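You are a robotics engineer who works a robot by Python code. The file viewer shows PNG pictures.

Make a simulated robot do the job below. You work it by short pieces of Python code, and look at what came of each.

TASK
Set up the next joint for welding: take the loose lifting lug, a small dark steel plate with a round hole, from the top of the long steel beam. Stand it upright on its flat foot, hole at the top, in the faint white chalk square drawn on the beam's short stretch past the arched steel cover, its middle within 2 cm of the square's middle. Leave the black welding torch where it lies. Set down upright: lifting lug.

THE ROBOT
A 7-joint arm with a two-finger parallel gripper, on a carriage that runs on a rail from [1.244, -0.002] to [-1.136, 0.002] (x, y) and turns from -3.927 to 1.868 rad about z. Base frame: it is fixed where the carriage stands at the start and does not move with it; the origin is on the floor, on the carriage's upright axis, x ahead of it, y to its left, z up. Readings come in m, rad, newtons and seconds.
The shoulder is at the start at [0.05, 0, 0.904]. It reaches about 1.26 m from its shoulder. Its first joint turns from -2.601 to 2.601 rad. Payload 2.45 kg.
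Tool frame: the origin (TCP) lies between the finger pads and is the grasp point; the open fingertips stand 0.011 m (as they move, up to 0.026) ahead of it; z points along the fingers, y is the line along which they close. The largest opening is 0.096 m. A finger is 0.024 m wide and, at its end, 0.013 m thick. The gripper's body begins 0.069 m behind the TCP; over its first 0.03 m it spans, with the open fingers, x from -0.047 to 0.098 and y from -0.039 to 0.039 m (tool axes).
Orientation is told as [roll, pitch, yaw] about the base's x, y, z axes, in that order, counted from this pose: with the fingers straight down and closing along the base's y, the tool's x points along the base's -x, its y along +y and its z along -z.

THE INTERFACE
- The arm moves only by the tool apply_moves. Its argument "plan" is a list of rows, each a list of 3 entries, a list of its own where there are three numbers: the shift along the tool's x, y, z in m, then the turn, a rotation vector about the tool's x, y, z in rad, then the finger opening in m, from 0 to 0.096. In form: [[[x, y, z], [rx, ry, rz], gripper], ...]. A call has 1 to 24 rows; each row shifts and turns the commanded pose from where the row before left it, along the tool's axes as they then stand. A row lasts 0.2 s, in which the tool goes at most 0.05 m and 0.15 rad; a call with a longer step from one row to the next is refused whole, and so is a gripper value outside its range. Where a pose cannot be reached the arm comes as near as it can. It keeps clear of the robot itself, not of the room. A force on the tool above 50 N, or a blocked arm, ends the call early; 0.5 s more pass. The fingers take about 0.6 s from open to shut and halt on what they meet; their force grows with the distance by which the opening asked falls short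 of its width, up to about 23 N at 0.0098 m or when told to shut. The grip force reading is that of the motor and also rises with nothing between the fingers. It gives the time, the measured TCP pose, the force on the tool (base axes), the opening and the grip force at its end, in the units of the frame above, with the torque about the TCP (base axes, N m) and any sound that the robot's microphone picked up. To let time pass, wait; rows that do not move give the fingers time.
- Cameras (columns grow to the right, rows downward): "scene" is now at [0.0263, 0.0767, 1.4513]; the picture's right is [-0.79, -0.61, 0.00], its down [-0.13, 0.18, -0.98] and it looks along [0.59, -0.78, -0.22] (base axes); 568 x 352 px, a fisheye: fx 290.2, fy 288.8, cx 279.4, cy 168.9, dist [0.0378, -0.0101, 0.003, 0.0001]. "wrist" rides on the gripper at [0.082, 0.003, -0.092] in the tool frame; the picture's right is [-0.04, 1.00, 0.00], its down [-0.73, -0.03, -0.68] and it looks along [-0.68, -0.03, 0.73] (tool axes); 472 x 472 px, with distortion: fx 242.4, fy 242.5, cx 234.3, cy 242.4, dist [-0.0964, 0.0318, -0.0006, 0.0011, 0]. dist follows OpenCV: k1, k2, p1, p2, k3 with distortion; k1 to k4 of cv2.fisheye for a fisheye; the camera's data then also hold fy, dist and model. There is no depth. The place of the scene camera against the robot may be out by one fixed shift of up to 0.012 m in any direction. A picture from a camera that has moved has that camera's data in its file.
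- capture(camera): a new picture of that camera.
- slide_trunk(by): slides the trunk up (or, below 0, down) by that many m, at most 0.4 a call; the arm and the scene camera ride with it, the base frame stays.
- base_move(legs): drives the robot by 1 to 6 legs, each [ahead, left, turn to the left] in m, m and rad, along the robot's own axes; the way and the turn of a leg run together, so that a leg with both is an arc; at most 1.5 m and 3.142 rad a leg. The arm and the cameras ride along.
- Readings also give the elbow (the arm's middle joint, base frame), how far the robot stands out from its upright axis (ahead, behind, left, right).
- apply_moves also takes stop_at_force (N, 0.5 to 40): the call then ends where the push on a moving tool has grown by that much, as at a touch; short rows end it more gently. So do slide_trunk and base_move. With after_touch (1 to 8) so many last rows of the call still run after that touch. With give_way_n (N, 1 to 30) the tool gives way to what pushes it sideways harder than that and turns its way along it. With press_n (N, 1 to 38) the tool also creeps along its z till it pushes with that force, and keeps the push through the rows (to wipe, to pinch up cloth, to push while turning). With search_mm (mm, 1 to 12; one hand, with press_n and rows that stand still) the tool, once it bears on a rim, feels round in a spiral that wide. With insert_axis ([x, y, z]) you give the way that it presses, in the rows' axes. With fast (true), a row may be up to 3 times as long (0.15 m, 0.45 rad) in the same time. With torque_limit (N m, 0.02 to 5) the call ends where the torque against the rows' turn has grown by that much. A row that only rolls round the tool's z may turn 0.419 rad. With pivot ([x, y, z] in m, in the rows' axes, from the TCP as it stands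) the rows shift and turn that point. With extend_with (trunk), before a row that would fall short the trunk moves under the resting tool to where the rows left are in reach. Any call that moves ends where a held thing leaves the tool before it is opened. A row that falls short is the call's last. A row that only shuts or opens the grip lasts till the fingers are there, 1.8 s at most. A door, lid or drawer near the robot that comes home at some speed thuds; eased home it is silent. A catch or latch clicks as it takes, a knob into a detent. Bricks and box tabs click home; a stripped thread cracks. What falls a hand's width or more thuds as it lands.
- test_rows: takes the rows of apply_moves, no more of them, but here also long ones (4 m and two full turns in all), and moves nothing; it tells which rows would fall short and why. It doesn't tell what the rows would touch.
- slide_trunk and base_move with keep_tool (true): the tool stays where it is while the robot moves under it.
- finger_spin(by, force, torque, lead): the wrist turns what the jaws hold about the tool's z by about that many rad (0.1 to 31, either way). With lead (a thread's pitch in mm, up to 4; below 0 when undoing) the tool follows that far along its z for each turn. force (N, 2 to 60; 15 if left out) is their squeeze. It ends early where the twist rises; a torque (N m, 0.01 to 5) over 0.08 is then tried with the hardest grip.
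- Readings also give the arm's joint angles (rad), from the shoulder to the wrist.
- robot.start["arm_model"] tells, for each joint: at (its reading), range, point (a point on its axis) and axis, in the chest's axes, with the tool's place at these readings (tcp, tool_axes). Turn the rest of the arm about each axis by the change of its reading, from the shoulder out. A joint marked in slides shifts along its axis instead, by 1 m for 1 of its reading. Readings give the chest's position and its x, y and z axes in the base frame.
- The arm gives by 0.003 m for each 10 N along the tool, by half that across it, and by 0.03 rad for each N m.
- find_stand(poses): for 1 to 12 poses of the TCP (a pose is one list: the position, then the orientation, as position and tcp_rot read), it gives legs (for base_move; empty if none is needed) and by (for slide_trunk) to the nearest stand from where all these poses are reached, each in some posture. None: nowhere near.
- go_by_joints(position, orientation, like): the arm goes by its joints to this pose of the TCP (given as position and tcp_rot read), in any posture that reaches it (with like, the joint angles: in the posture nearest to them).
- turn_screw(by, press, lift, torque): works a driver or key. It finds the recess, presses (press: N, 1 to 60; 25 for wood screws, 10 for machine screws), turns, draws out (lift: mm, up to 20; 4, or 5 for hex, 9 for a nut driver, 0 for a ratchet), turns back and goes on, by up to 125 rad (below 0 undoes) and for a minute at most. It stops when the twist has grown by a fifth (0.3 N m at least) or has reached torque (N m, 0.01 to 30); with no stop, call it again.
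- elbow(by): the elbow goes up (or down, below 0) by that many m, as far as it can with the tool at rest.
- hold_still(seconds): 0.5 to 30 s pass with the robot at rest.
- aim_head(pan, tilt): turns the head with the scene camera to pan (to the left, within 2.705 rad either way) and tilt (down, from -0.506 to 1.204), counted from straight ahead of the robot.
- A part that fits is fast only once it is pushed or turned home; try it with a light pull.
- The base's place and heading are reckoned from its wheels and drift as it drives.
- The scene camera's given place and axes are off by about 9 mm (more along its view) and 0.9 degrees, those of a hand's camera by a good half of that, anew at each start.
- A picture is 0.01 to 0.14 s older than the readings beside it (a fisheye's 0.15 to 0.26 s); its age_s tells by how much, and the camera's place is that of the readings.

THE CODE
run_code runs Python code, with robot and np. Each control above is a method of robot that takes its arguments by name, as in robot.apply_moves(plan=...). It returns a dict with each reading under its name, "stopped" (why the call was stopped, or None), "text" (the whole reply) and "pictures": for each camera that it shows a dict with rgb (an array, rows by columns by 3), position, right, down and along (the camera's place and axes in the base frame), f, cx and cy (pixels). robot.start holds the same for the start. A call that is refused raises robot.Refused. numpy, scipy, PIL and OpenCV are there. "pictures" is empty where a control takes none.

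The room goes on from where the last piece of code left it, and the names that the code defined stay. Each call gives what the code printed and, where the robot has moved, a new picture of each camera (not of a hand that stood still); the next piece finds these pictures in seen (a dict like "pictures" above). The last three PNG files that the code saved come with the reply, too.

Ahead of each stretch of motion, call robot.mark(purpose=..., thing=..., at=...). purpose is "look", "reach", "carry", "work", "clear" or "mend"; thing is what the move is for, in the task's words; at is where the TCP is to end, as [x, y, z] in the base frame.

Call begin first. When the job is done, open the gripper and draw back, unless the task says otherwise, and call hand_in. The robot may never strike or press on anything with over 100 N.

Request:
begin()

```text
The code runs in /workdir/runs/start0.
t: 0.0
position: [0.7042, -0.147, 1.0]
tcp_rot: [-0.001, -0.001, 0.0]
ft_force: [-1.1, 0.4, -1.4]
wrist_torque: [0.02, 0.01, 0.01]
opening: 0.096
grip_force: 0.0
joint angles: [0.22, 2.007, 0.159, 0.122, 0.0, -2.007, -0.22]
elbow: [0.6183, -0.1266, 1.1718]
trunk travel left (down, up): [-0.409, 0.301]
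robot x, y, heading: [-0.001, 0.0, 0.0]
stands out: [1.454, 1.346, 0.248, 0.219]
chest position: [-0.0001, -0.0, 0.9047]
chest axes: [[1.0, 0.0, 0.0], [0.0, 1.0, 0.0], [0.0, 0.0, 1.0]]
head pan, tilt: [-0.918, 0.223]
at 0 s; pictures: scene, wrist
```

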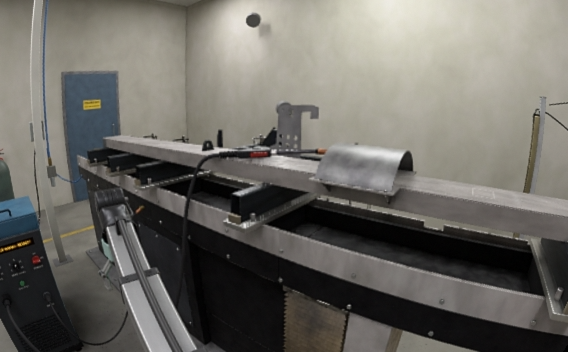

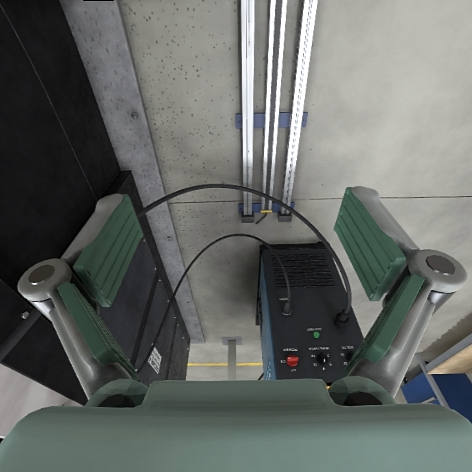

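```python
import cv2, os
from PIL import Image
print(os.getcwd())
s=robot.start
for k,v in s.items():
    if k not in('pictures',): print(k, v)
for c,p in s['pictures'].items():
    print(c,{k:v for k,v in p.items() if k!='rgb'})
im=s['pictures']['scene']['rgb']
Image.fromarray(im).resize((568*3,352*3),Image.LANCZOS).save('s0.png')
Image.fromarray(im[90:200,170:350]).resize((180*8,110*8),Image.LANCZOS).save('s0a.png')
Image.fromarray(im[140:250,390:568]).resize((178*8,110*8),Image.LANCZOS).save('s0b.png')
```

```text
/workdir/runs/start0
stopped None
text t: 0.0
position: [0.7042, -0.147, 1.0]
tcp_rot: [-0.001, -0.001, 0.0]
ft_force: [-1.1, 0.4, -1.4]
wrist_torque: [0.02, 0.01, 0.01]
opening: 0.096
grip_force: 0.0
joint angles: [0.22, 2.007, 0.159, 0.122, 0.0, -2.007, -0.22]
elbow: [0.6183, -0.1266, 1.1718]
trunk travel left (down, up): [-0.409, 0.301]
robot x, y, heading: [-0.001, 0.0, 0.0]
stands out: [1.454, 1.346, 0.248, 0.219]
chest position: [-0.0001, -0.0, 0.9047]
chest axes: [[1.0, 0.0, 0.0], [0.0, 1.0, 0.0], [0.0, 0.0, 1.0]]
head pan, tilt: [-0.918, 0.223]
t 0.0
position [0.7042, -0.147, 1.0]
tcp_rot [-0.001, -0.001, 0.0]
ft_force [-1.1, 0.4, -1.4]
wrist_torque [0.02, 0.01, 0.01]
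opening 0.096
grip_force 0.0
joint angles [0.22, 2.007, 0.159, 0.122, 0.0, -2.007, -0.22]
elbow [0.6183, -0.1266, 1.1718]
trunk travel left (down, up) [-0.409, 0.301]
robot x, y, heading [-0.001, 0.0, 0.0]
stands out [1.454, 1.346, 0.248, 0.219]
chest position [-0.0001, -0.0, 0.9047]
chest axes [[1.0, 0.0, 0.0], [0.0, 1.0, 0.0], [0.0, 0.0, 1.0]]
head pan, tilt [-0.918, 0.223]
arm_model {'at': [0.22044, 2.00695, 0.15848, 0.12147, -0.00017, -2.00678, -0.22044], 'range': [[-2.56563, 2.56563], [0.66323, 2.40855], [0.0, 0.29671], [0.0, 0.29671], [-2.86234, 2.86234], [-2.00713, 2.00713], [-3.00197, 3.00197]], 'point': [[0.05, 0.0, -0.13], [0.05, 0.0, 0.0], [0.491, -0.0988, 0.2106], [0.6161, -0.1269, 0.2704], [0.6161, -0.1269, 0.2704], [0.7046, -0.1467, 0.3126], [0.7046, -0.1467, 0.2476]], 'axis': [[0.0, 0.0, -1.0], [-0.2187, -0.9758, 0.0], [0.8845, -0.1982, 0.4224], [0.8845, -0.1982, 0.4224], [0.8845, -0.1982, 0.4224], [-0.2187, -0.9758, 0.0001], [0.0, -0.0001, -1.0]], 'slides': [False, False, True, True, False, False, False], 'tcp': [0.7046, -0.1467, 0.096], 'tool_axes': [[-1.0, 0.0001, 0.0], [0.0001, 1.0, -0.0001], [0.0, -0.0001, -1.0]]}
scene {'position': array([0.0263, 0.0767, 1.4513]), 'right': array([-0.7947, -0.607 ,  0.    ]), 'down': array([-0.1345,  0.1761, -0.9751]), 'along': array([ 0.5919, -0.775 , -0.2216]), 'f': 290.2, 'cx': 279.4, 'cy': 168.9, 'fy': 288.8, 'dist': array([ 0.0378, -0.0101,  0.003 ,  0.0001]), 'model': 'fisheye', 'age_s': 0.169}
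wrist {'position': array([ 0.6211, -0.1414,  1.0932]), 'right': array([ 3.870e-02,  9.993e-01, -5.000e-04]), 'down': array([ 0.7335, -0.0281,  0.6791]), 'along': array([ 0.6786, -0.0267, -0.7341]), 'f': 242.4, 'cx': 234.3, 'cy': 242.4, 'fy': 242.5, 'dist': array([-0.0964,  0.0318, -0.0006,  0.0011,  0.    ]), 'model': 'radial', 'age_s': 0.103}
at 0 s; pictures: s0.png, s0a.png, s0b.png
```

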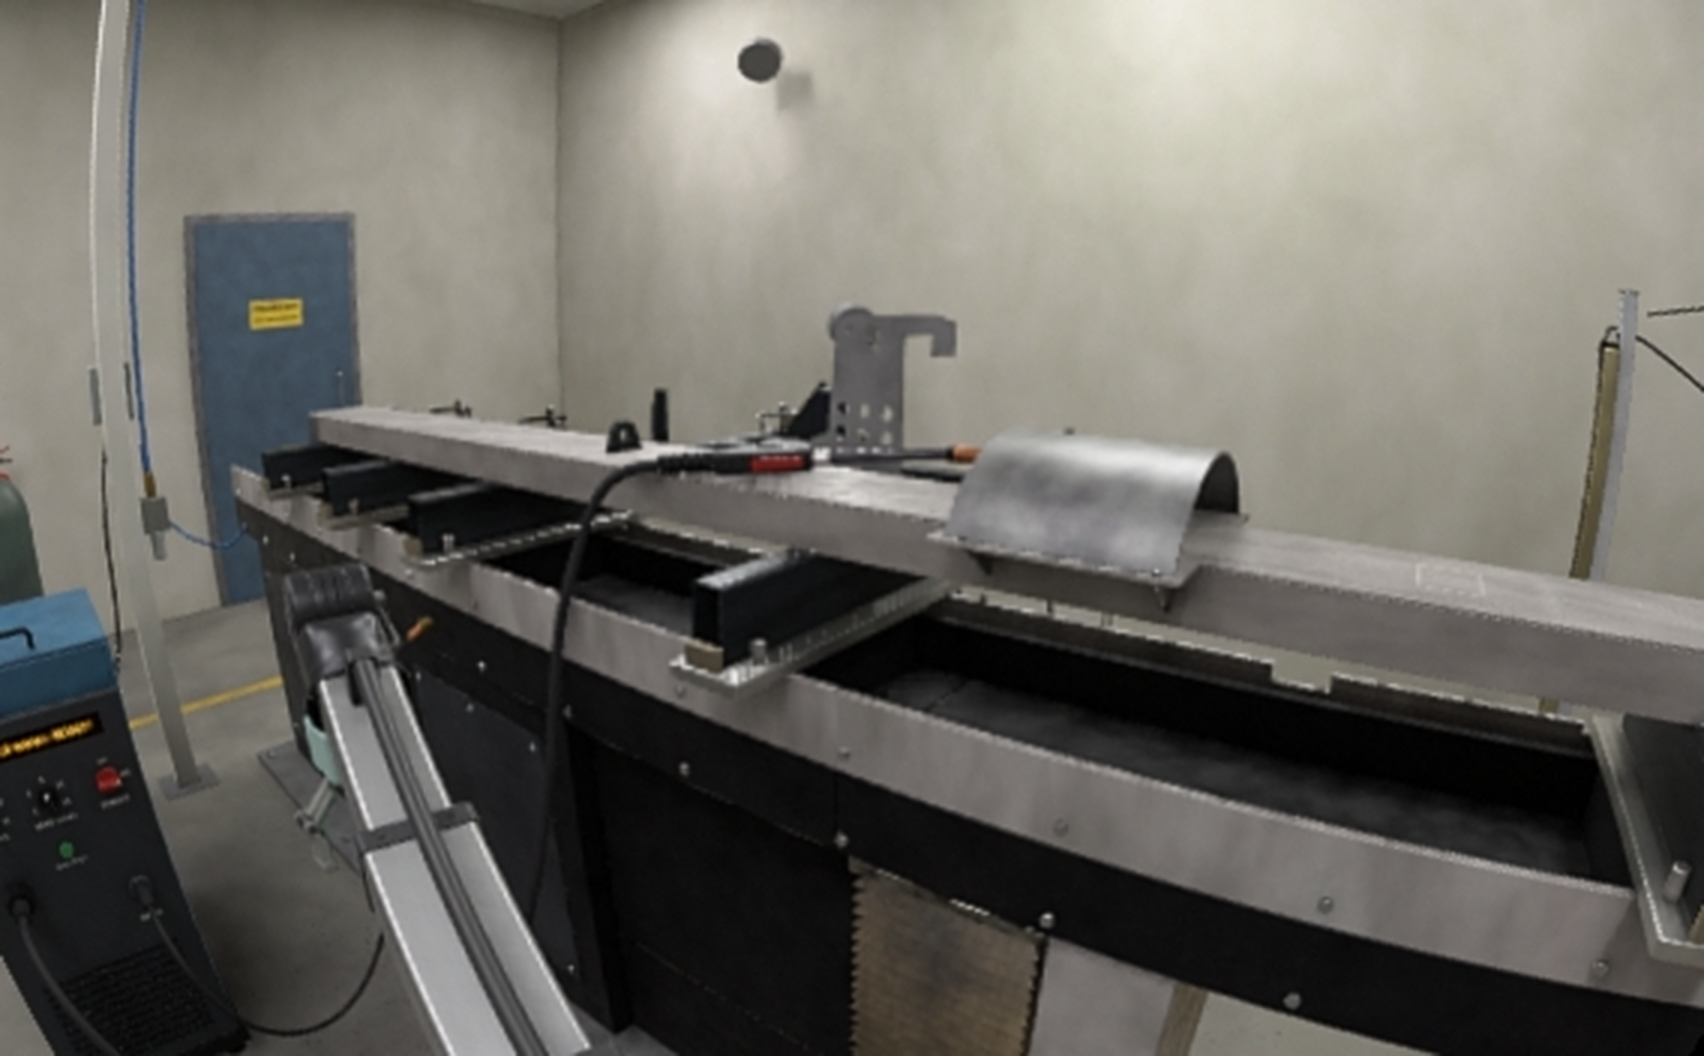

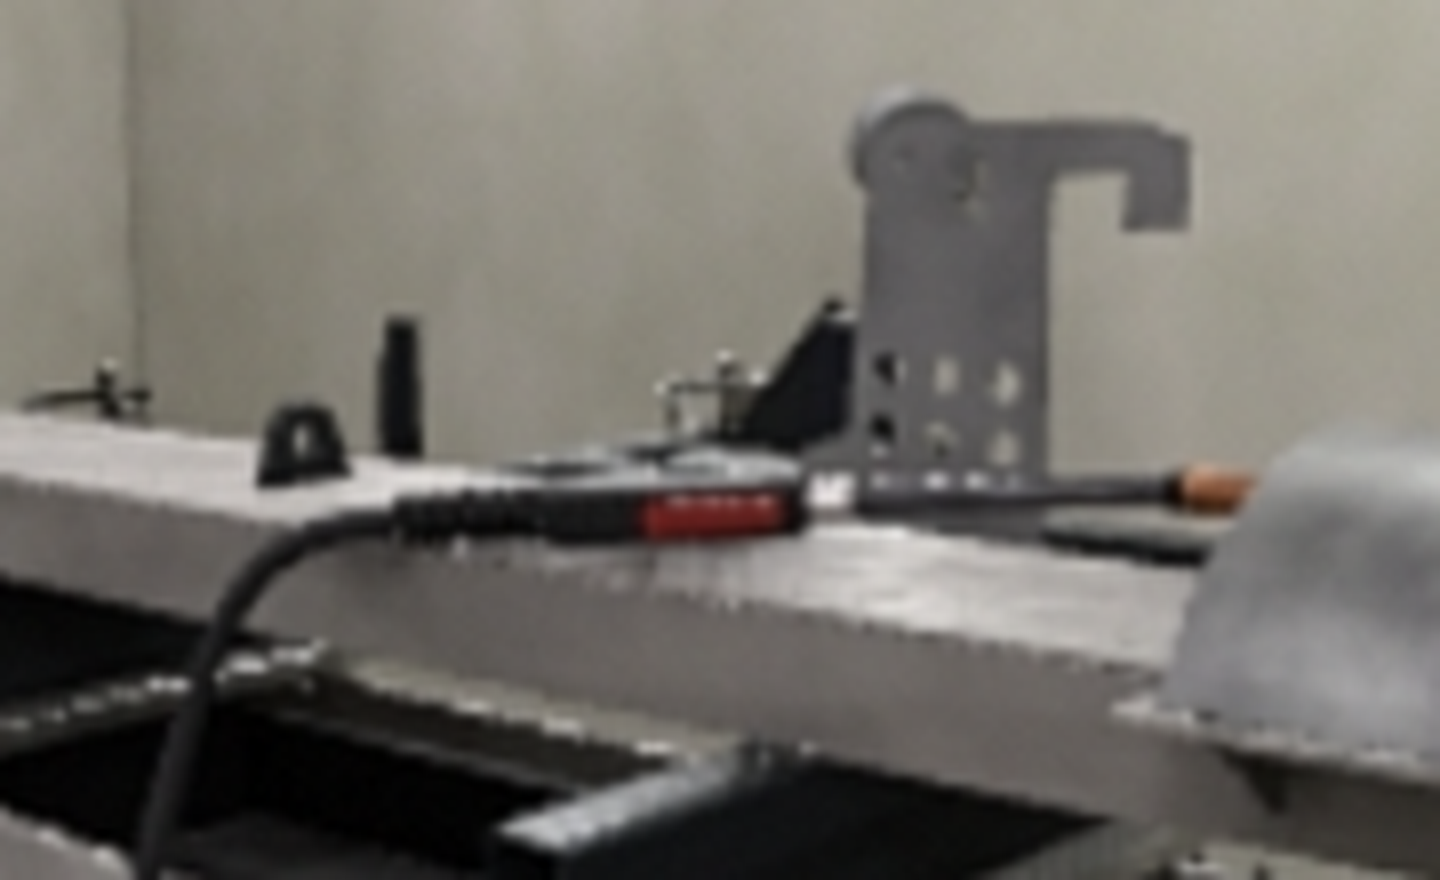

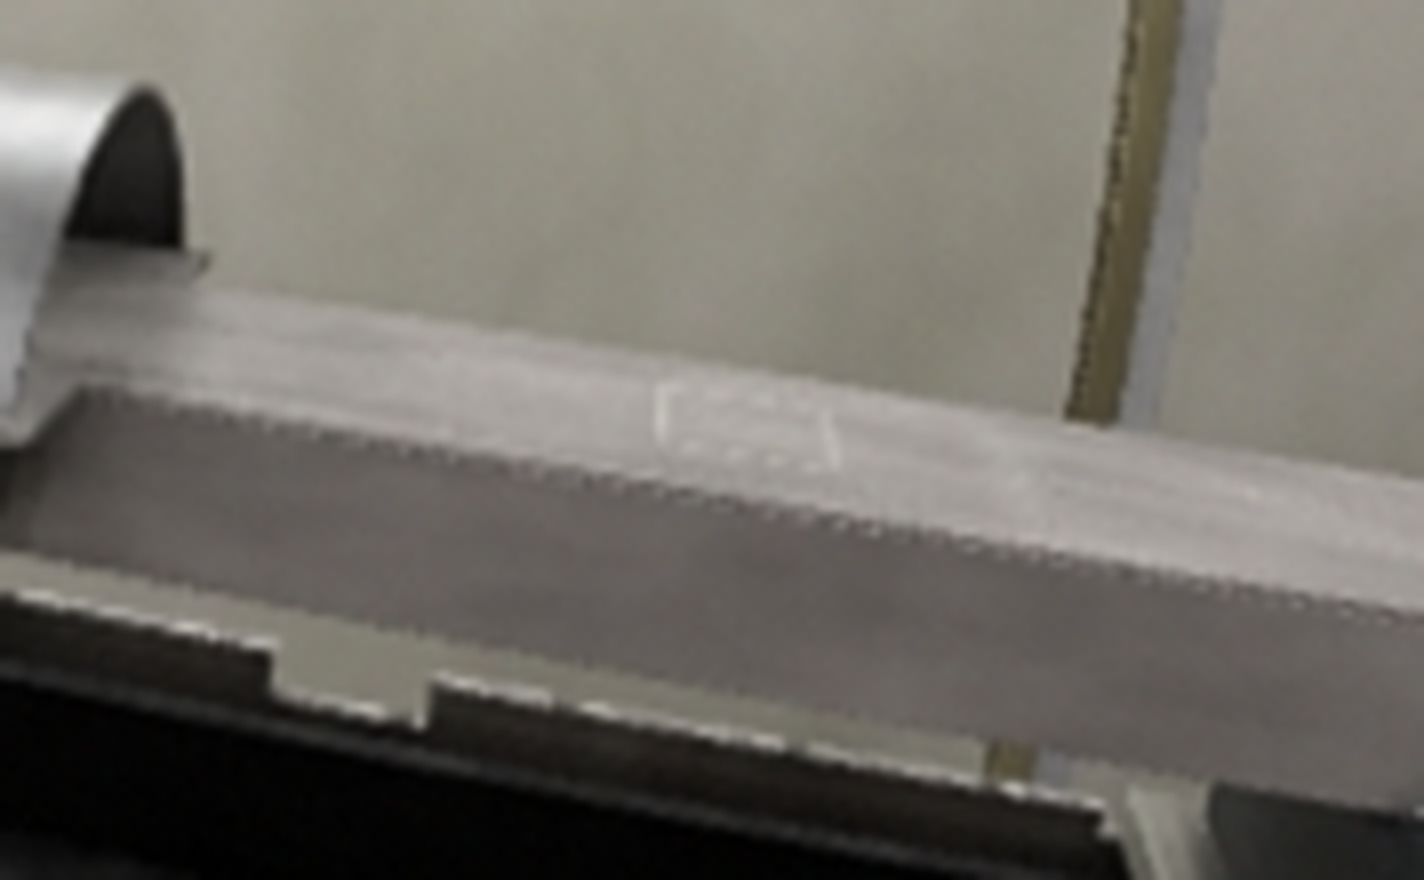

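```python
from scipy.spatial.transform import Rotation as Rot
np.set_printoptions(precision=4,suppress=True)
def Kof(p): return np.array([[p['f'],0,p['cx']],[0,p.get('fy',p['f']),p['cy']],[0,0,1.]])
def Rof(p): return np.stack([p['right'],p['down'],p['along']],1)
def ray(p,u,v):
    pt=np.array([[[u,v]]],float)
    if p['model']=='fisheye': n=cv2.fisheye.undistortPoints(pt,Kof(p),np.array(p['dist'],float))[0,0]
    else: n=cv2.undistortPointsIter(pt,Kof(p),np.array(p['dist'],float),None,None,(3,100,1e-9))[0,0]
    d=Rof(p)@np.array([n[0],n[1],1.]); return d/np.linalg.norm(d)
def proj(p,X):
    X=np.atleast_2d(np.array(X,float)); Xc=(X-p['position'])@Rof(p)
    if p['model']=='fisheye': uv=cv2.fisheye.projectPoints(Xc[None],np.zeros(3),np.zeros(3),Kof(p),np.array(p['dist'],float))[0][0]
    else: uv=cv2.projectPoints(Xc,np.zeros(3),np.zeros(3),Kof(p),np.array(p['dist'],float))[0][:,0]
    return uv
def onz(p,u,v,z):
    d=ray(p,u,v); return p['position']+d*(z-p['position'][2])/d[2]
def tri(obs):
    A=np.zeros((3,3));b=np.zeros(3)
    for p,u,v in obs:
        d=ray(p,u,v);M=np.eye(3)-np.outer(d,d);A+=M;b+=M@p['position']
    X=np.linalg.solve(A,b)
    return X,[proj(p,X)[0]-[u,v] for p,u,v in obs]
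def crop(p,u0,v0,u1,v1,k,name,gamma=1.0):
    im=p['rgb'][v0:v1,u0:u1].astype(float)/255
    im=(im**gamma*255).astype(np.uint8)
    Image.fromarray(im).resize(((u1-u0)*k,(v1-v0)*k),Image.BICUBIC).save(name)
S0=s['pictures']['scene'];W0=s['pictures']['wrist']
pts={'lug':(170+305/8-.5,90+482/8-.5),'lugtop':(170+303/8-.5,90+403/8-.5),'sq':(390+745/8-.5,140+428/8-.5),'near1':(390+100/8,140+390/8),'near2':(390+1400/8,140+608/8),'far1':(390+300/8,140+295/8),'far2':(390+1400/8,140+475/8),'nearL':(170,90+478/8),'farL':(170+30/8,90+415/8),'endN':(312/3,415/3),'endF':(362/3,406/3),'covertop':(1225/3,452/3)}
for z in (1.1,1.15,1.2,1.25):
    print(z)
    for k,(u,v) in pts.items(): print('  ',k,onz(S0,u,v,z))
```

```text
1.1
   lug [ 1.8351 -1.3537  1.1   ]
   lugtop [ 2.361  -1.7718  1.1   ]
   sq [-0.0599 -1.3161  1.1   ]
   near1 [ 0.2968 -1.1659  1.1   ]
   near2 [-0.4245 -1.166   1.1   ]
   far1 [ 0.2331 -1.4723  1.1   ]
   far2 [-0.5066 -1.4526  1.1   ]
   nearL [ 2.1127 -1.1733  1.1   ]
   farL [ 2.5487 -1.4846  1.1   ]
   endN [ 3.8728 -1.1998  1.1   ]
   endF [ 3.9947 -1.4932  1.1   ]
   covertop [ 0.5331 -2.3403  1.1   ]
1.15
   lug [ 1.5776 -1.1501  1.15  ]
   lugtop [ 2.0287 -1.5087  1.15  ]
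   sq [-0.0477 -1.1178  1.15  ]
   near1 [ 0.2583 -0.989   1.15  ]
   near2 [-0.3604 -0.9891  1.15  ]
   far1 [ 0.2037 -1.2518  1.15  ]
   far2 [-0.4307 -1.2349  1.15  ]
   nearL [ 1.8158 -0.9954  1.15  ]
   farL [ 2.1897 -1.2624  1.15  ]
   endN [ 3.3253 -1.0182  1.15  ]
   endF [ 3.4299 -1.2697  1.15  ]
   covertop [ 0.4609 -1.9963  1.15  ]
1.2
   lug [ 1.3202 -0.9465  1.2   ]
   lugtop [ 1.6964 -1.2456  1.2   ]
   sq [-0.0354 -0.9196  1.2   ]
   near1 [ 0.2198 -0.8122  1.2   ]
   near2 [-0.2962 -0.8123  1.2   ]
   far1 [ 0.1742 -1.0313  1.2   ]
   far2 [-0.3549 -1.0173  1.2   ]
   nearL [ 1.5188 -0.8175  1.2   ]
   farL [ 1.8307 -1.0402  1.2   ]
   endN [ 2.7779 -0.8365  1.2   ]
   endF [ 2.865  -1.0463  1.2   ]
   covertop [ 0.3888 -1.6523  1.2   ]
1.25
   lug [ 1.0628 -0.7429  1.25  ]
   lugtop [ 1.3641 -0.9825  1.25  ]
   sq [-0.0231 -0.7214  1.25  ]
   near1 [ 0.1813 -0.6353  1.25  ]
   near2 [-0.232  -0.6354  1.25  ]
   far1 [ 0.1448 -0.8109  1.25  ]
   far2 [-0.279  -0.7996  1.25  ]
   nearL [ 1.2219 -0.6396  1.25  ]
   farL [ 1.4717 -0.818   1.25  ]
   endN [ 2.2304 -0.6548  1.25  ]
   endF [ 2.3002 -0.8229  1.25  ]
   covertop [ 0.3167 -1.3083  1.25  ]
at 0 s; pictures: none, as the robot has not moved
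```

```python
robot.mark(purpose="reach",thing="lifting lug",at=[0.704,-0.147,1.29])
r=robot.slide_trunk(by=0.29)
print(r['text'])
S1=robot.capture(camera='scene')['pictures']['scene']
print({k:v for k,v in S1.items() if k!='rgb'})
Image.fromarray(S1['rgb']).resize((568*3,352*3),Image.LANCZOS).save('s1.png')
```

```text
t: 4.0
position: [0.7051, -0.146, 1.2895]
tcp_rot: [-0.001, -0.001, 0.0]
ft_force: [-0.3, 0.0, -0.6]
wrist_torque: [-0.02, 0.0, 0.02]
opening: 0.096
grip_force: 0.1
joint angles: [0.22, 2.007, 0.159, 0.122, 0.0, -2.007, -0.222]
elbow: [0.6174, -0.1264, 1.4629]
trunk travel left (down, up): [-0.699, 0.011]
robot x, y, heading: [-0.001, 0.0, 0.0]
stands out: [1.454, 1.346, 0.248, 0.218]
chest position: [-0.0001, 0.0005, 1.1931]
chest axes: [[1.0, 0.0, 0.0], [0.0, 1.0, 0.0], [0.0, 0.0, 1.0]]
head pan, tilt: [-0.918, 0.223]
{'position': array([0.0263, 0.0767, 1.7401]), 'right': array([-0.7947, -0.607 ,  0.    ]), 'down': array([-0.1345,  0.176 , -0.9752]), 'along': array([ 0.5919, -0.775 , -0.2215]), 'f': 290.2, 'cx': 279.4, 'cy': 168.9, 'fy': 288.8, 'dist': array([ 0.0378, -0.0101,  0.003 ,  0.0001]), 'model': 'fisheye', 'age_s': 0.169}
at 4 s; pictures: scene, wrist, s1.png
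```

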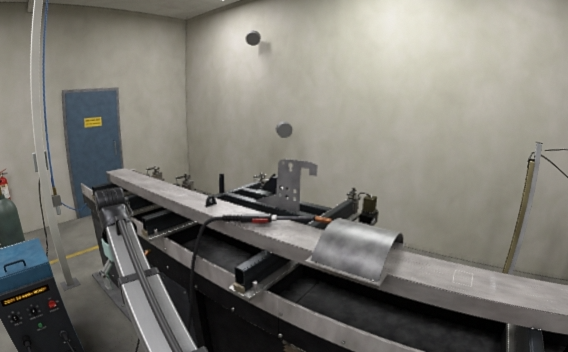

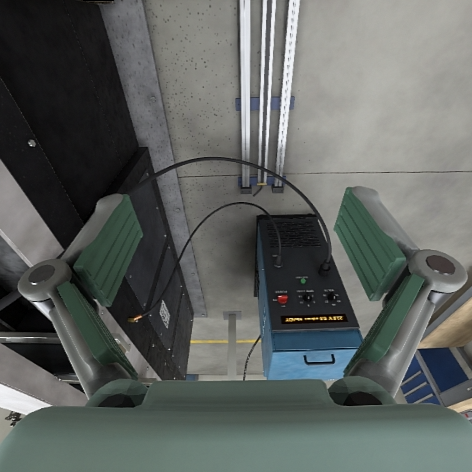

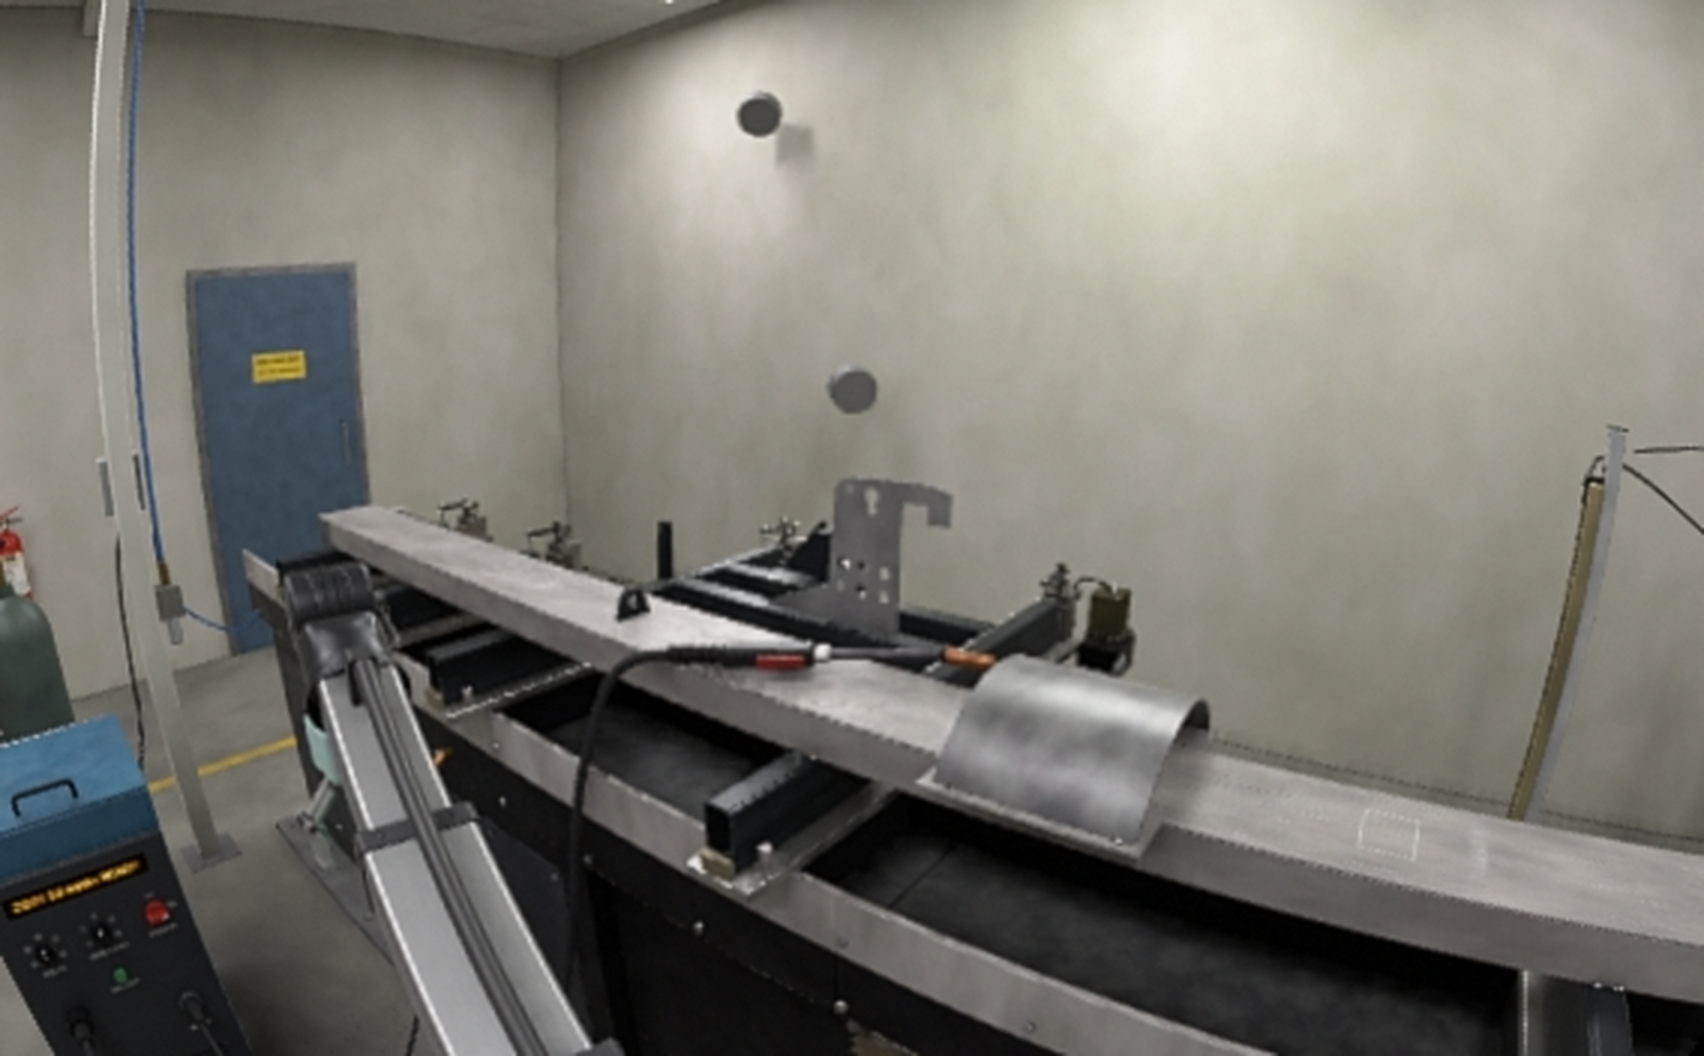

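```python
def avg(cam,n=6):
    ps=[robot.capture(camera=cam)['pictures'][cam] for _ in range(n)]
    p=dict(ps[-1]); p['rgb']=np.mean([q['rgb'].astype(float) for q in ps],0).round().astype(np.uint8); return p
S1=avg('scene',4)
def pair(a,ba,b,bb,k,name):
    A=Image.fromarray(a['rgb'][ba[1]:ba[3],ba[0]:ba[2]]);B=Image.fromarray(b['rgb'][bb[1]:bb[3],bb[0]:bb[2]])
    A=A.resize((A.width*k,A.height*k),Image.BICUBIC);B=B.resize((B.width*k,B.height*k),Image.BICUBIC)
    o=Image.new('RGB',(A.width+B.width,max(A.height,B.height)));o.paste(A,(0,0));o.paste(B,(A.width,0));o.save(name)
pair(S0,(190,130,230,160),S1,(190,186,230,216),20,'a.png')
pair(S0,(465,178,505,208),S1,(443,263,483,293),20,'b.png')
crop(S1,190,150,420,300,7,'c.png')
```

```text
at 4 s; pictures: a.png, b.png, c.png
```

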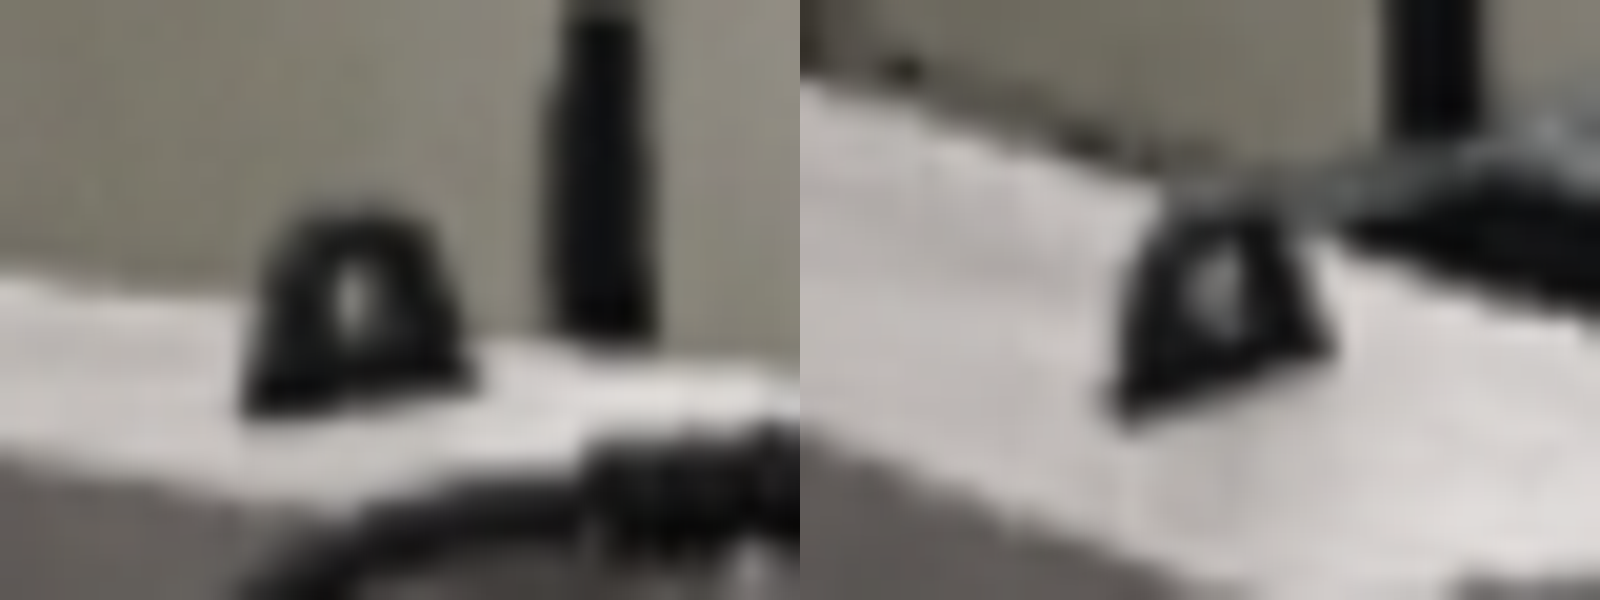

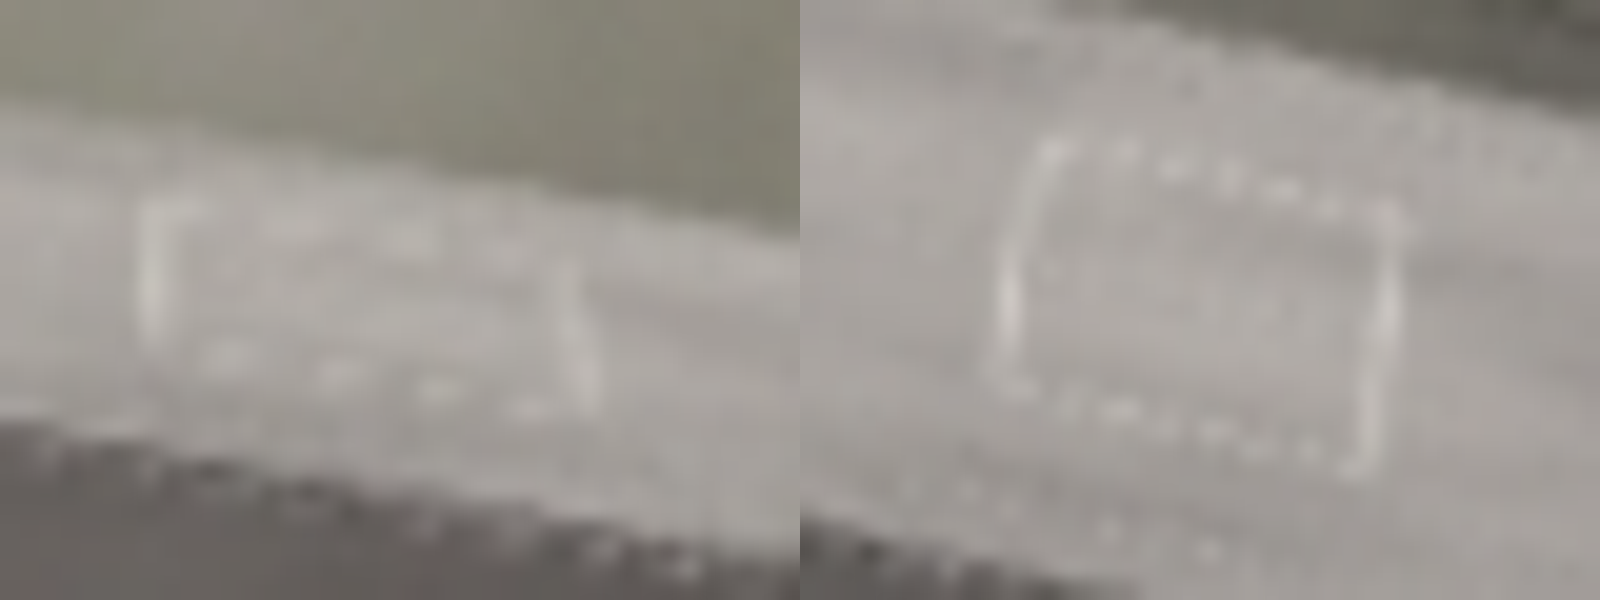

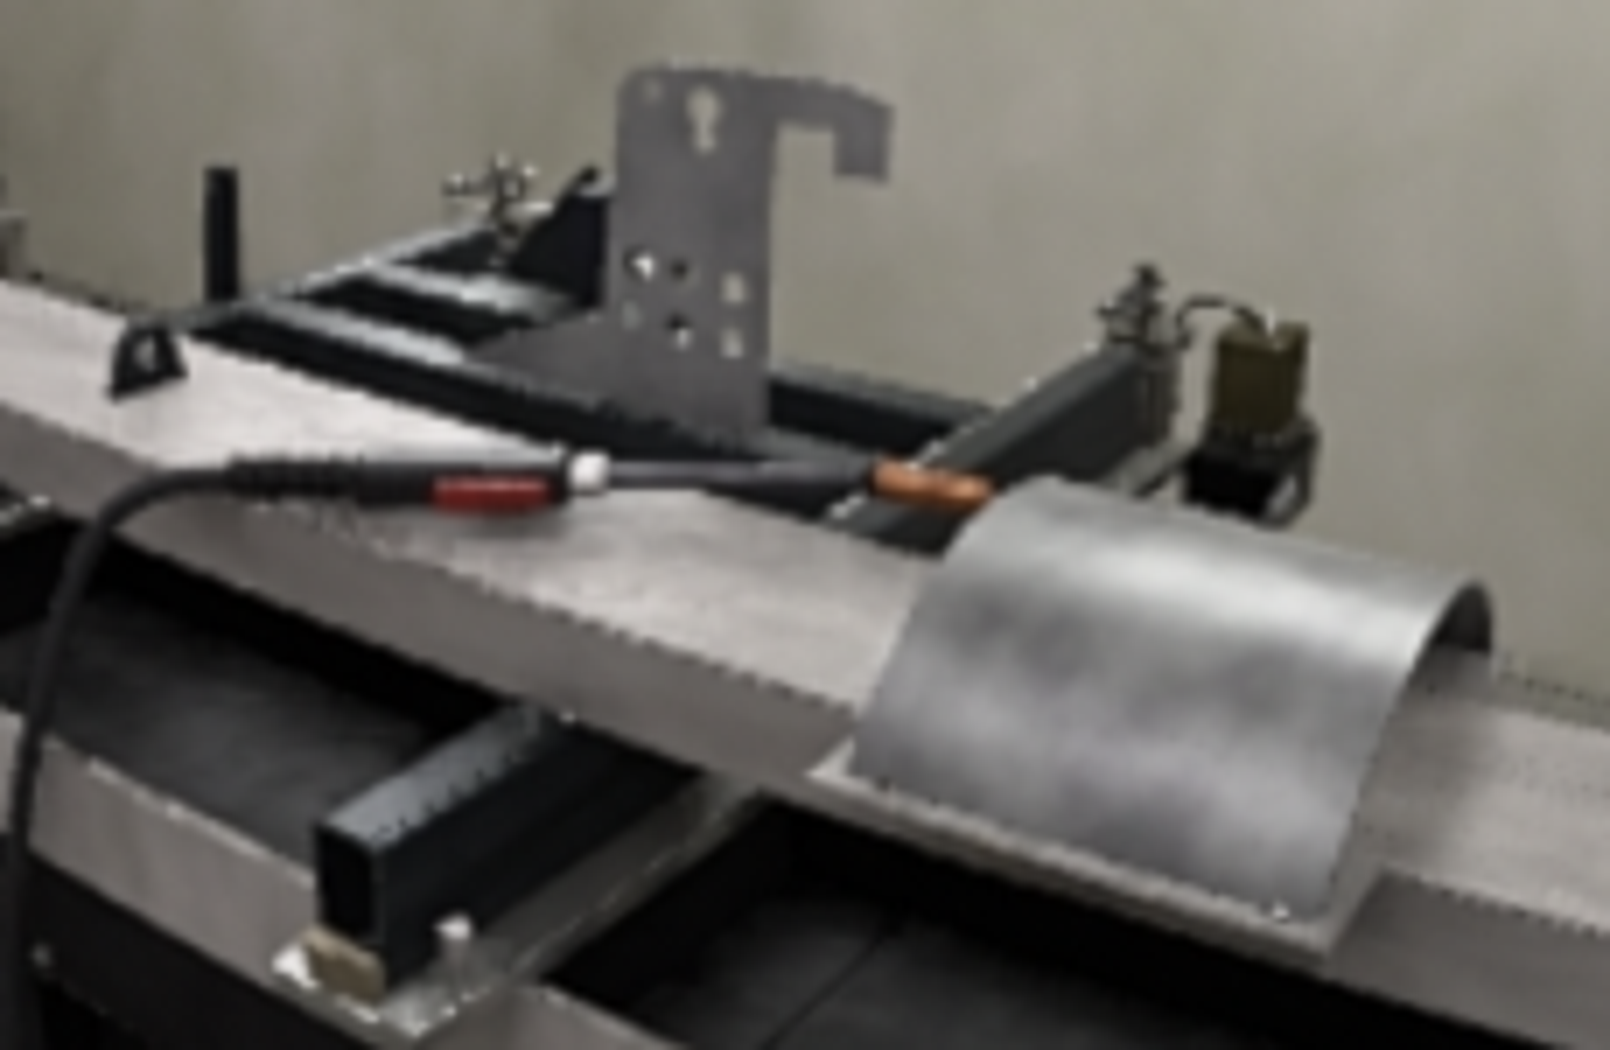

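```python
def px(x,y,u0,v0,k,off=0): return (u0+(x-off)/k-.5, v0+y/k-.5)
L={'footnear':((248,420),(1122,432)),'footfar':((482,392),(1340,358)),'hole':((357,297),(1220,290)),'top':((357,195),(1225,185))}
for k,(a,b) in L.items():
    print(k,tri([(S0,*px(*a,190,130,20)),(S1,*px(*b,190,186,20,800))]))
Q={'fl':((158,203),(1045,135)),'fr':((562,263),(1400,215)),'nr':((595,420),(1362,478)),'nl':((150,352),(995,382))}
qs=[]
for k,(a,b) in Q.items():
    X,e=tri([(S0,*px(*a,465,178,20)),(S1,*px(*b,443,263,20,800))]);qs.append(X);print(k,X,e)
print(np.mean(qs,0))
O={'coverNL':((930,537),(918,778)),'coverNR':((1180,587),(1138,856)),'covertopR':((1225,452),(1200,698)),'covertopL':((1010,432),(1020,656)),'torchwhite':((821,457),(822,653)),'torchnozzle':((952,454),(946,655)),'torchtail':((660,465),(670,655)),'platetop':((955,322),(950,495)),'post':((661,389),(665,522)),'crossbar':((696,583),(706,803)),'end':((312,415),(322,517))}
for k,(a,b) in O.items():
    print(k,tri([(S0,*px(*a,0,0,3)),(S1,*px(*b,0,0,3))]))
```

```text
footnear (array([ 1.1384, -0.7676,  1.2363]), [array([ 0.0497, -0.0005]), array([-0.0163, -0.0001])])
footfar (array([ 1.1494, -0.8499,  1.2314]), [array([0.0101, 0.0017]), array([ 0.021 , -0.0026])])
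hole (array([ 1.1506, -0.8122,  1.26  ]), [array([0.0234, 0.0018]), array([ 0.0082, -0.0023])])
top (array([ 1.1609, -0.8231,  1.2836]), [array([ 0.2365, -0.0087]), array([-0.1961,  0.0119])])
fl [ 0.0035 -0.8657  1.2252] [array([-0.1007, -0.0211]), array([0.0852, 0.0295])]
fr [-0.0611 -0.863   1.2265] [array([-0.2986, -0.0611]), array([0.2571, 0.081 ])]
nr [-0.0611 -0.7789  1.2254] [array([-0.6397, -0.1384]), array([0.5505, 0.176 ])]
nl [ 0.0026 -0.7874  1.2224] [array([ 0.0048, -0.0048]), array([-0.0084,  0.0064])]
[-0.029  -0.8238  1.2249]
coverNL (array([ 0.485 , -0.6757,  1.2213]), [array([-0.6605, -0.0302]), array([0.6234, 0.0354])])
coverNR (array([ 0.2141, -0.6663,  1.2191]), [array([-0.524 , -0.0666]), array([0.4714, 0.0822])])
covertopR (array([ 0.2245, -0.8687,  1.3154]), [array([0.5393, 0.0404]), array([-0.4916, -0.0542])])
covertopL (array([ 0.4721, -0.8635,  1.3145]), [array([ 3.707 , -0.2062]), array([-3.4619,  0.1257])])
torchwhite (array([ 0.7605, -0.8423,  1.2563]), [array([-0.0002,  0.001 ]), array([0.0272, 0.001 ])])
torchnozzle (array([ 0.5998, -0.9218,  1.2664]), [array([0.1217, 0.0036]), array([-0.0929, -0.0008])])
torchtail (array([ 0.9532, -0.7192,  1.2425]), [array([-0.0048,  0.0015]), array([ 0.0354, -0.0022])])
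platetop (array([ 0.7406, -1.1651,  1.4402]), [array([-0.2461,  0.0014]), array([0.2576, 0.0098])])
post (array([ 1.4236, -1.1319,  1.2986]), [array([-0.1632,  0.0089]), array([ 0.1877, -0.0107])])
crossbar (array([ 0.7177, -0.5594,  1.1544]), [array([-0.5551,  0.0121]), array([ 0.536 , -0.0219])])
end (array([ 2.4662, -0.7278,  1.2332]), [array([-0.1128,  0.0152]), array([ 0.1357, -0.0258])])
at 4 s; pictures: none, as the robot has not moved
```

```python
W1=seen['wrist']
print(W1['position'],W0['position'])
pair(W0,(100,120,380,400),W1,(100,120,380,400),3,'a.png')
for k,(a,b) in {'cable_rail':((270,198),(261,168)),'railend':((248,221),(246,192)),'plug':((343,318),(325,268)),'plug2':((286,305),(278,262)),'red':((292,361),(283,299)),'cable2':((245,235),(240,203)),'cable1apex':((215,186),(205,159))}.items():
    print(k,tri([(W0,*a),(W1,*b)]))
print(onz(S0,185/3,785/3,0))
```

```text
[ 0.6216 -0.1413  1.3824] [ 0.6211 -0.1414  1.0932]
cable_rail (array([ 1.175 , -0.0207,  0.2304]), [array([-1.5215,  0.4647]), array([ 1.2451, -0.4328])])
railend (array([ 1.3981, -0.1003,  0.0916]), [array([ 0.0555, -0.0082]), array([-0.0452, -0.0189])])
plug (array([1.5771, 0.2922, 0.5633]), [array([-0.3957,  0.0852]), array([ 0.3269, -0.1288])])
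plug2 (array([1.6627, 0.072 , 0.4329]), [array([-0.3156,  0.0325]), array([ 0.2674, -0.0715])])
red (array([1.597 , 0.0482, 0.7305]), [array([ 0.4516, -0.0598]), array([-0.3741,  0.0246])])
cable2 (array([ 1.4094, -0.1291,  0.1906]), [array([-1.9528,  0.292 ]), array([ 1.6546, -0.2885])])
cable1apex (array([ 1.0665, -0.2599,  0.3242]), [array([-8.5946,  3.1211]), array([ 6.8667, -2.52  ])])
[ 3.0613 -0.2288  0.    ]
at 4 s; pictures: a.png
```

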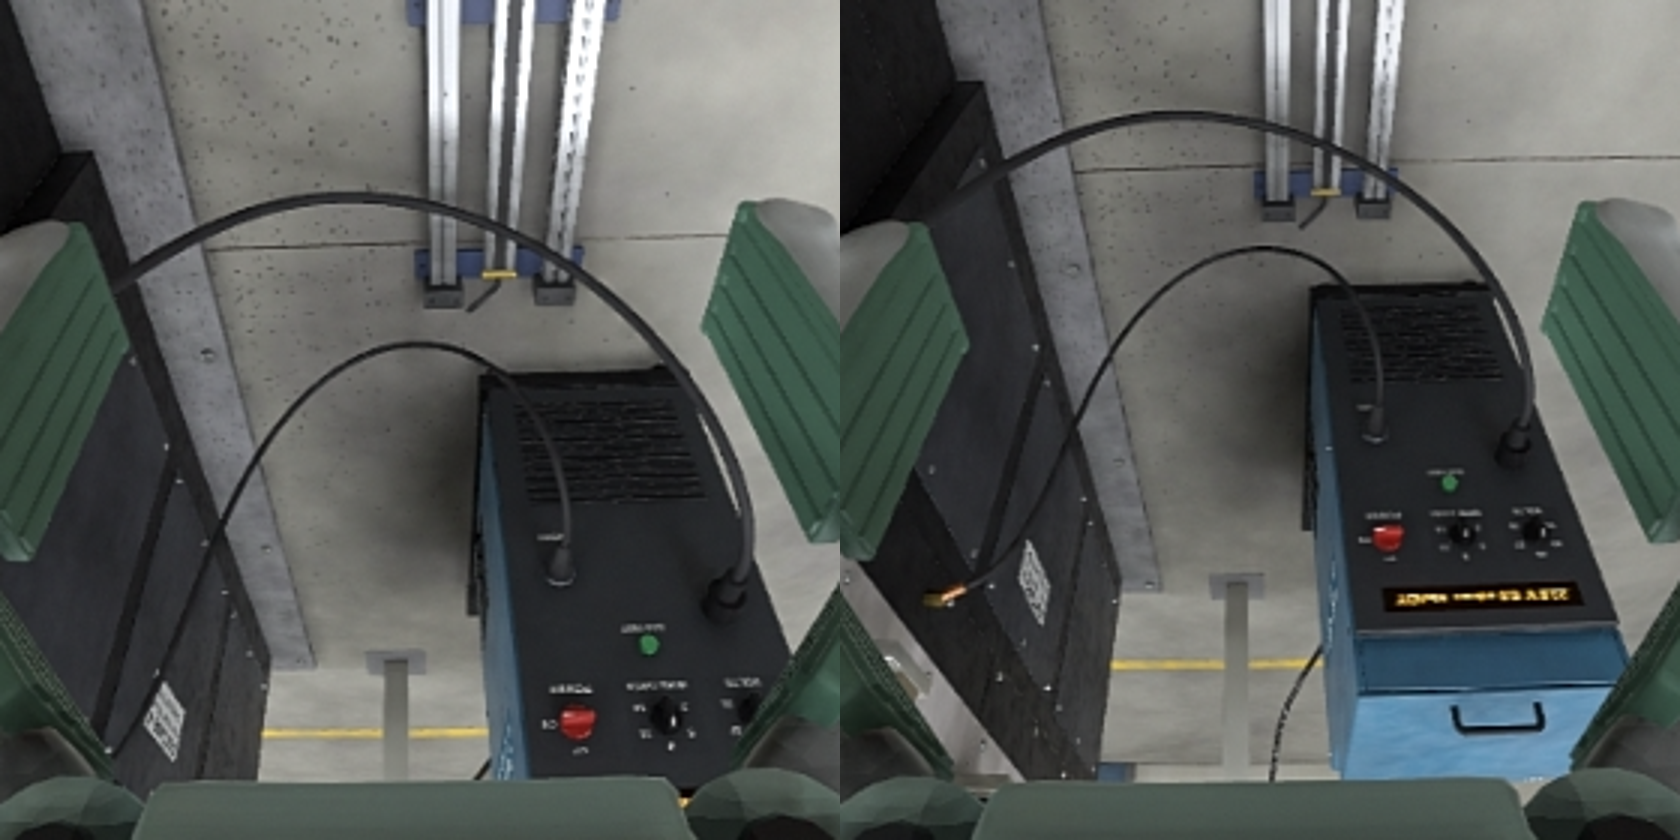

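```python
robot.mark(purpose="reach",thing="lifting lug",at=[1.455,-0.146,1.29])
r=robot.base_move(legs=[[0.75,0,0]])
print(r['text'])
S2=avg('scene',4)
print({k:v for k,v in S2.items() if k!='rgb'})
uv=proj(S2,[1.15,-0.81,1.255])[0];print(uv)
u0,v0=int(uv[0])-25,int(uv[1])-25
crop(S2,u0,v0,u0+50,v0+50,20,'a.png');print(u0,v0)
Image.fromarray(S2['rgb']).resize((568*3,352*3),Image.LANCZOS).save('s2.png')
```

```text
t: 8.0
position: [1.4305, -0.148, 1.2904]
tcp_rot: [-0.001, -0.001, 0.0]
ft_force: [-0.2, -0.2, 0.4]
wrist_torque: [0.0, 0.01, -0.05]
opening: 0.096
grip_force: 0.0
joint angles: [0.22, 2.009, 0.159, 0.122, 0.0, -2.009, -0.222]
elbow: [1.3412, -0.129, 1.4643]
trunk travel left (down, up): [-0.698, 0.012]
robot x, y, heading: [0.7277, -0.0045, -0.0]
stands out: [0.751, 2.072, 0.248, 0.219]
chest position: [0.7262, -0.0015, 1.1927]
chest axes: [[1.0, 0.0, 0.0003], [0.0, 1.0, 0.0], [-0.0003, 0.0, 1.0]]
head pan, tilt: [-0.918, 0.223]
{'position': array([0.7521, 0.0759, 1.7399]), 'right': array([-0.7948, -0.6069, -0.0003]), 'down': array([-0.1341,  0.1761, -0.9752]), 'along': array([ 0.5919, -0.775 , -0.2214]), 'f': 290.2, 'cx': 279.4, 'cy': 168.9, 'fy': 288.8, 'dist': array([ 0.0378, -0.0101,  0.003 ,  0.0001]), 'model': 'fisheye', 'age_s': 0.165}
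[339.9014 240.5134]
314 215
at 8 s; pictures: scene, wrist, a.png, s2.png
```

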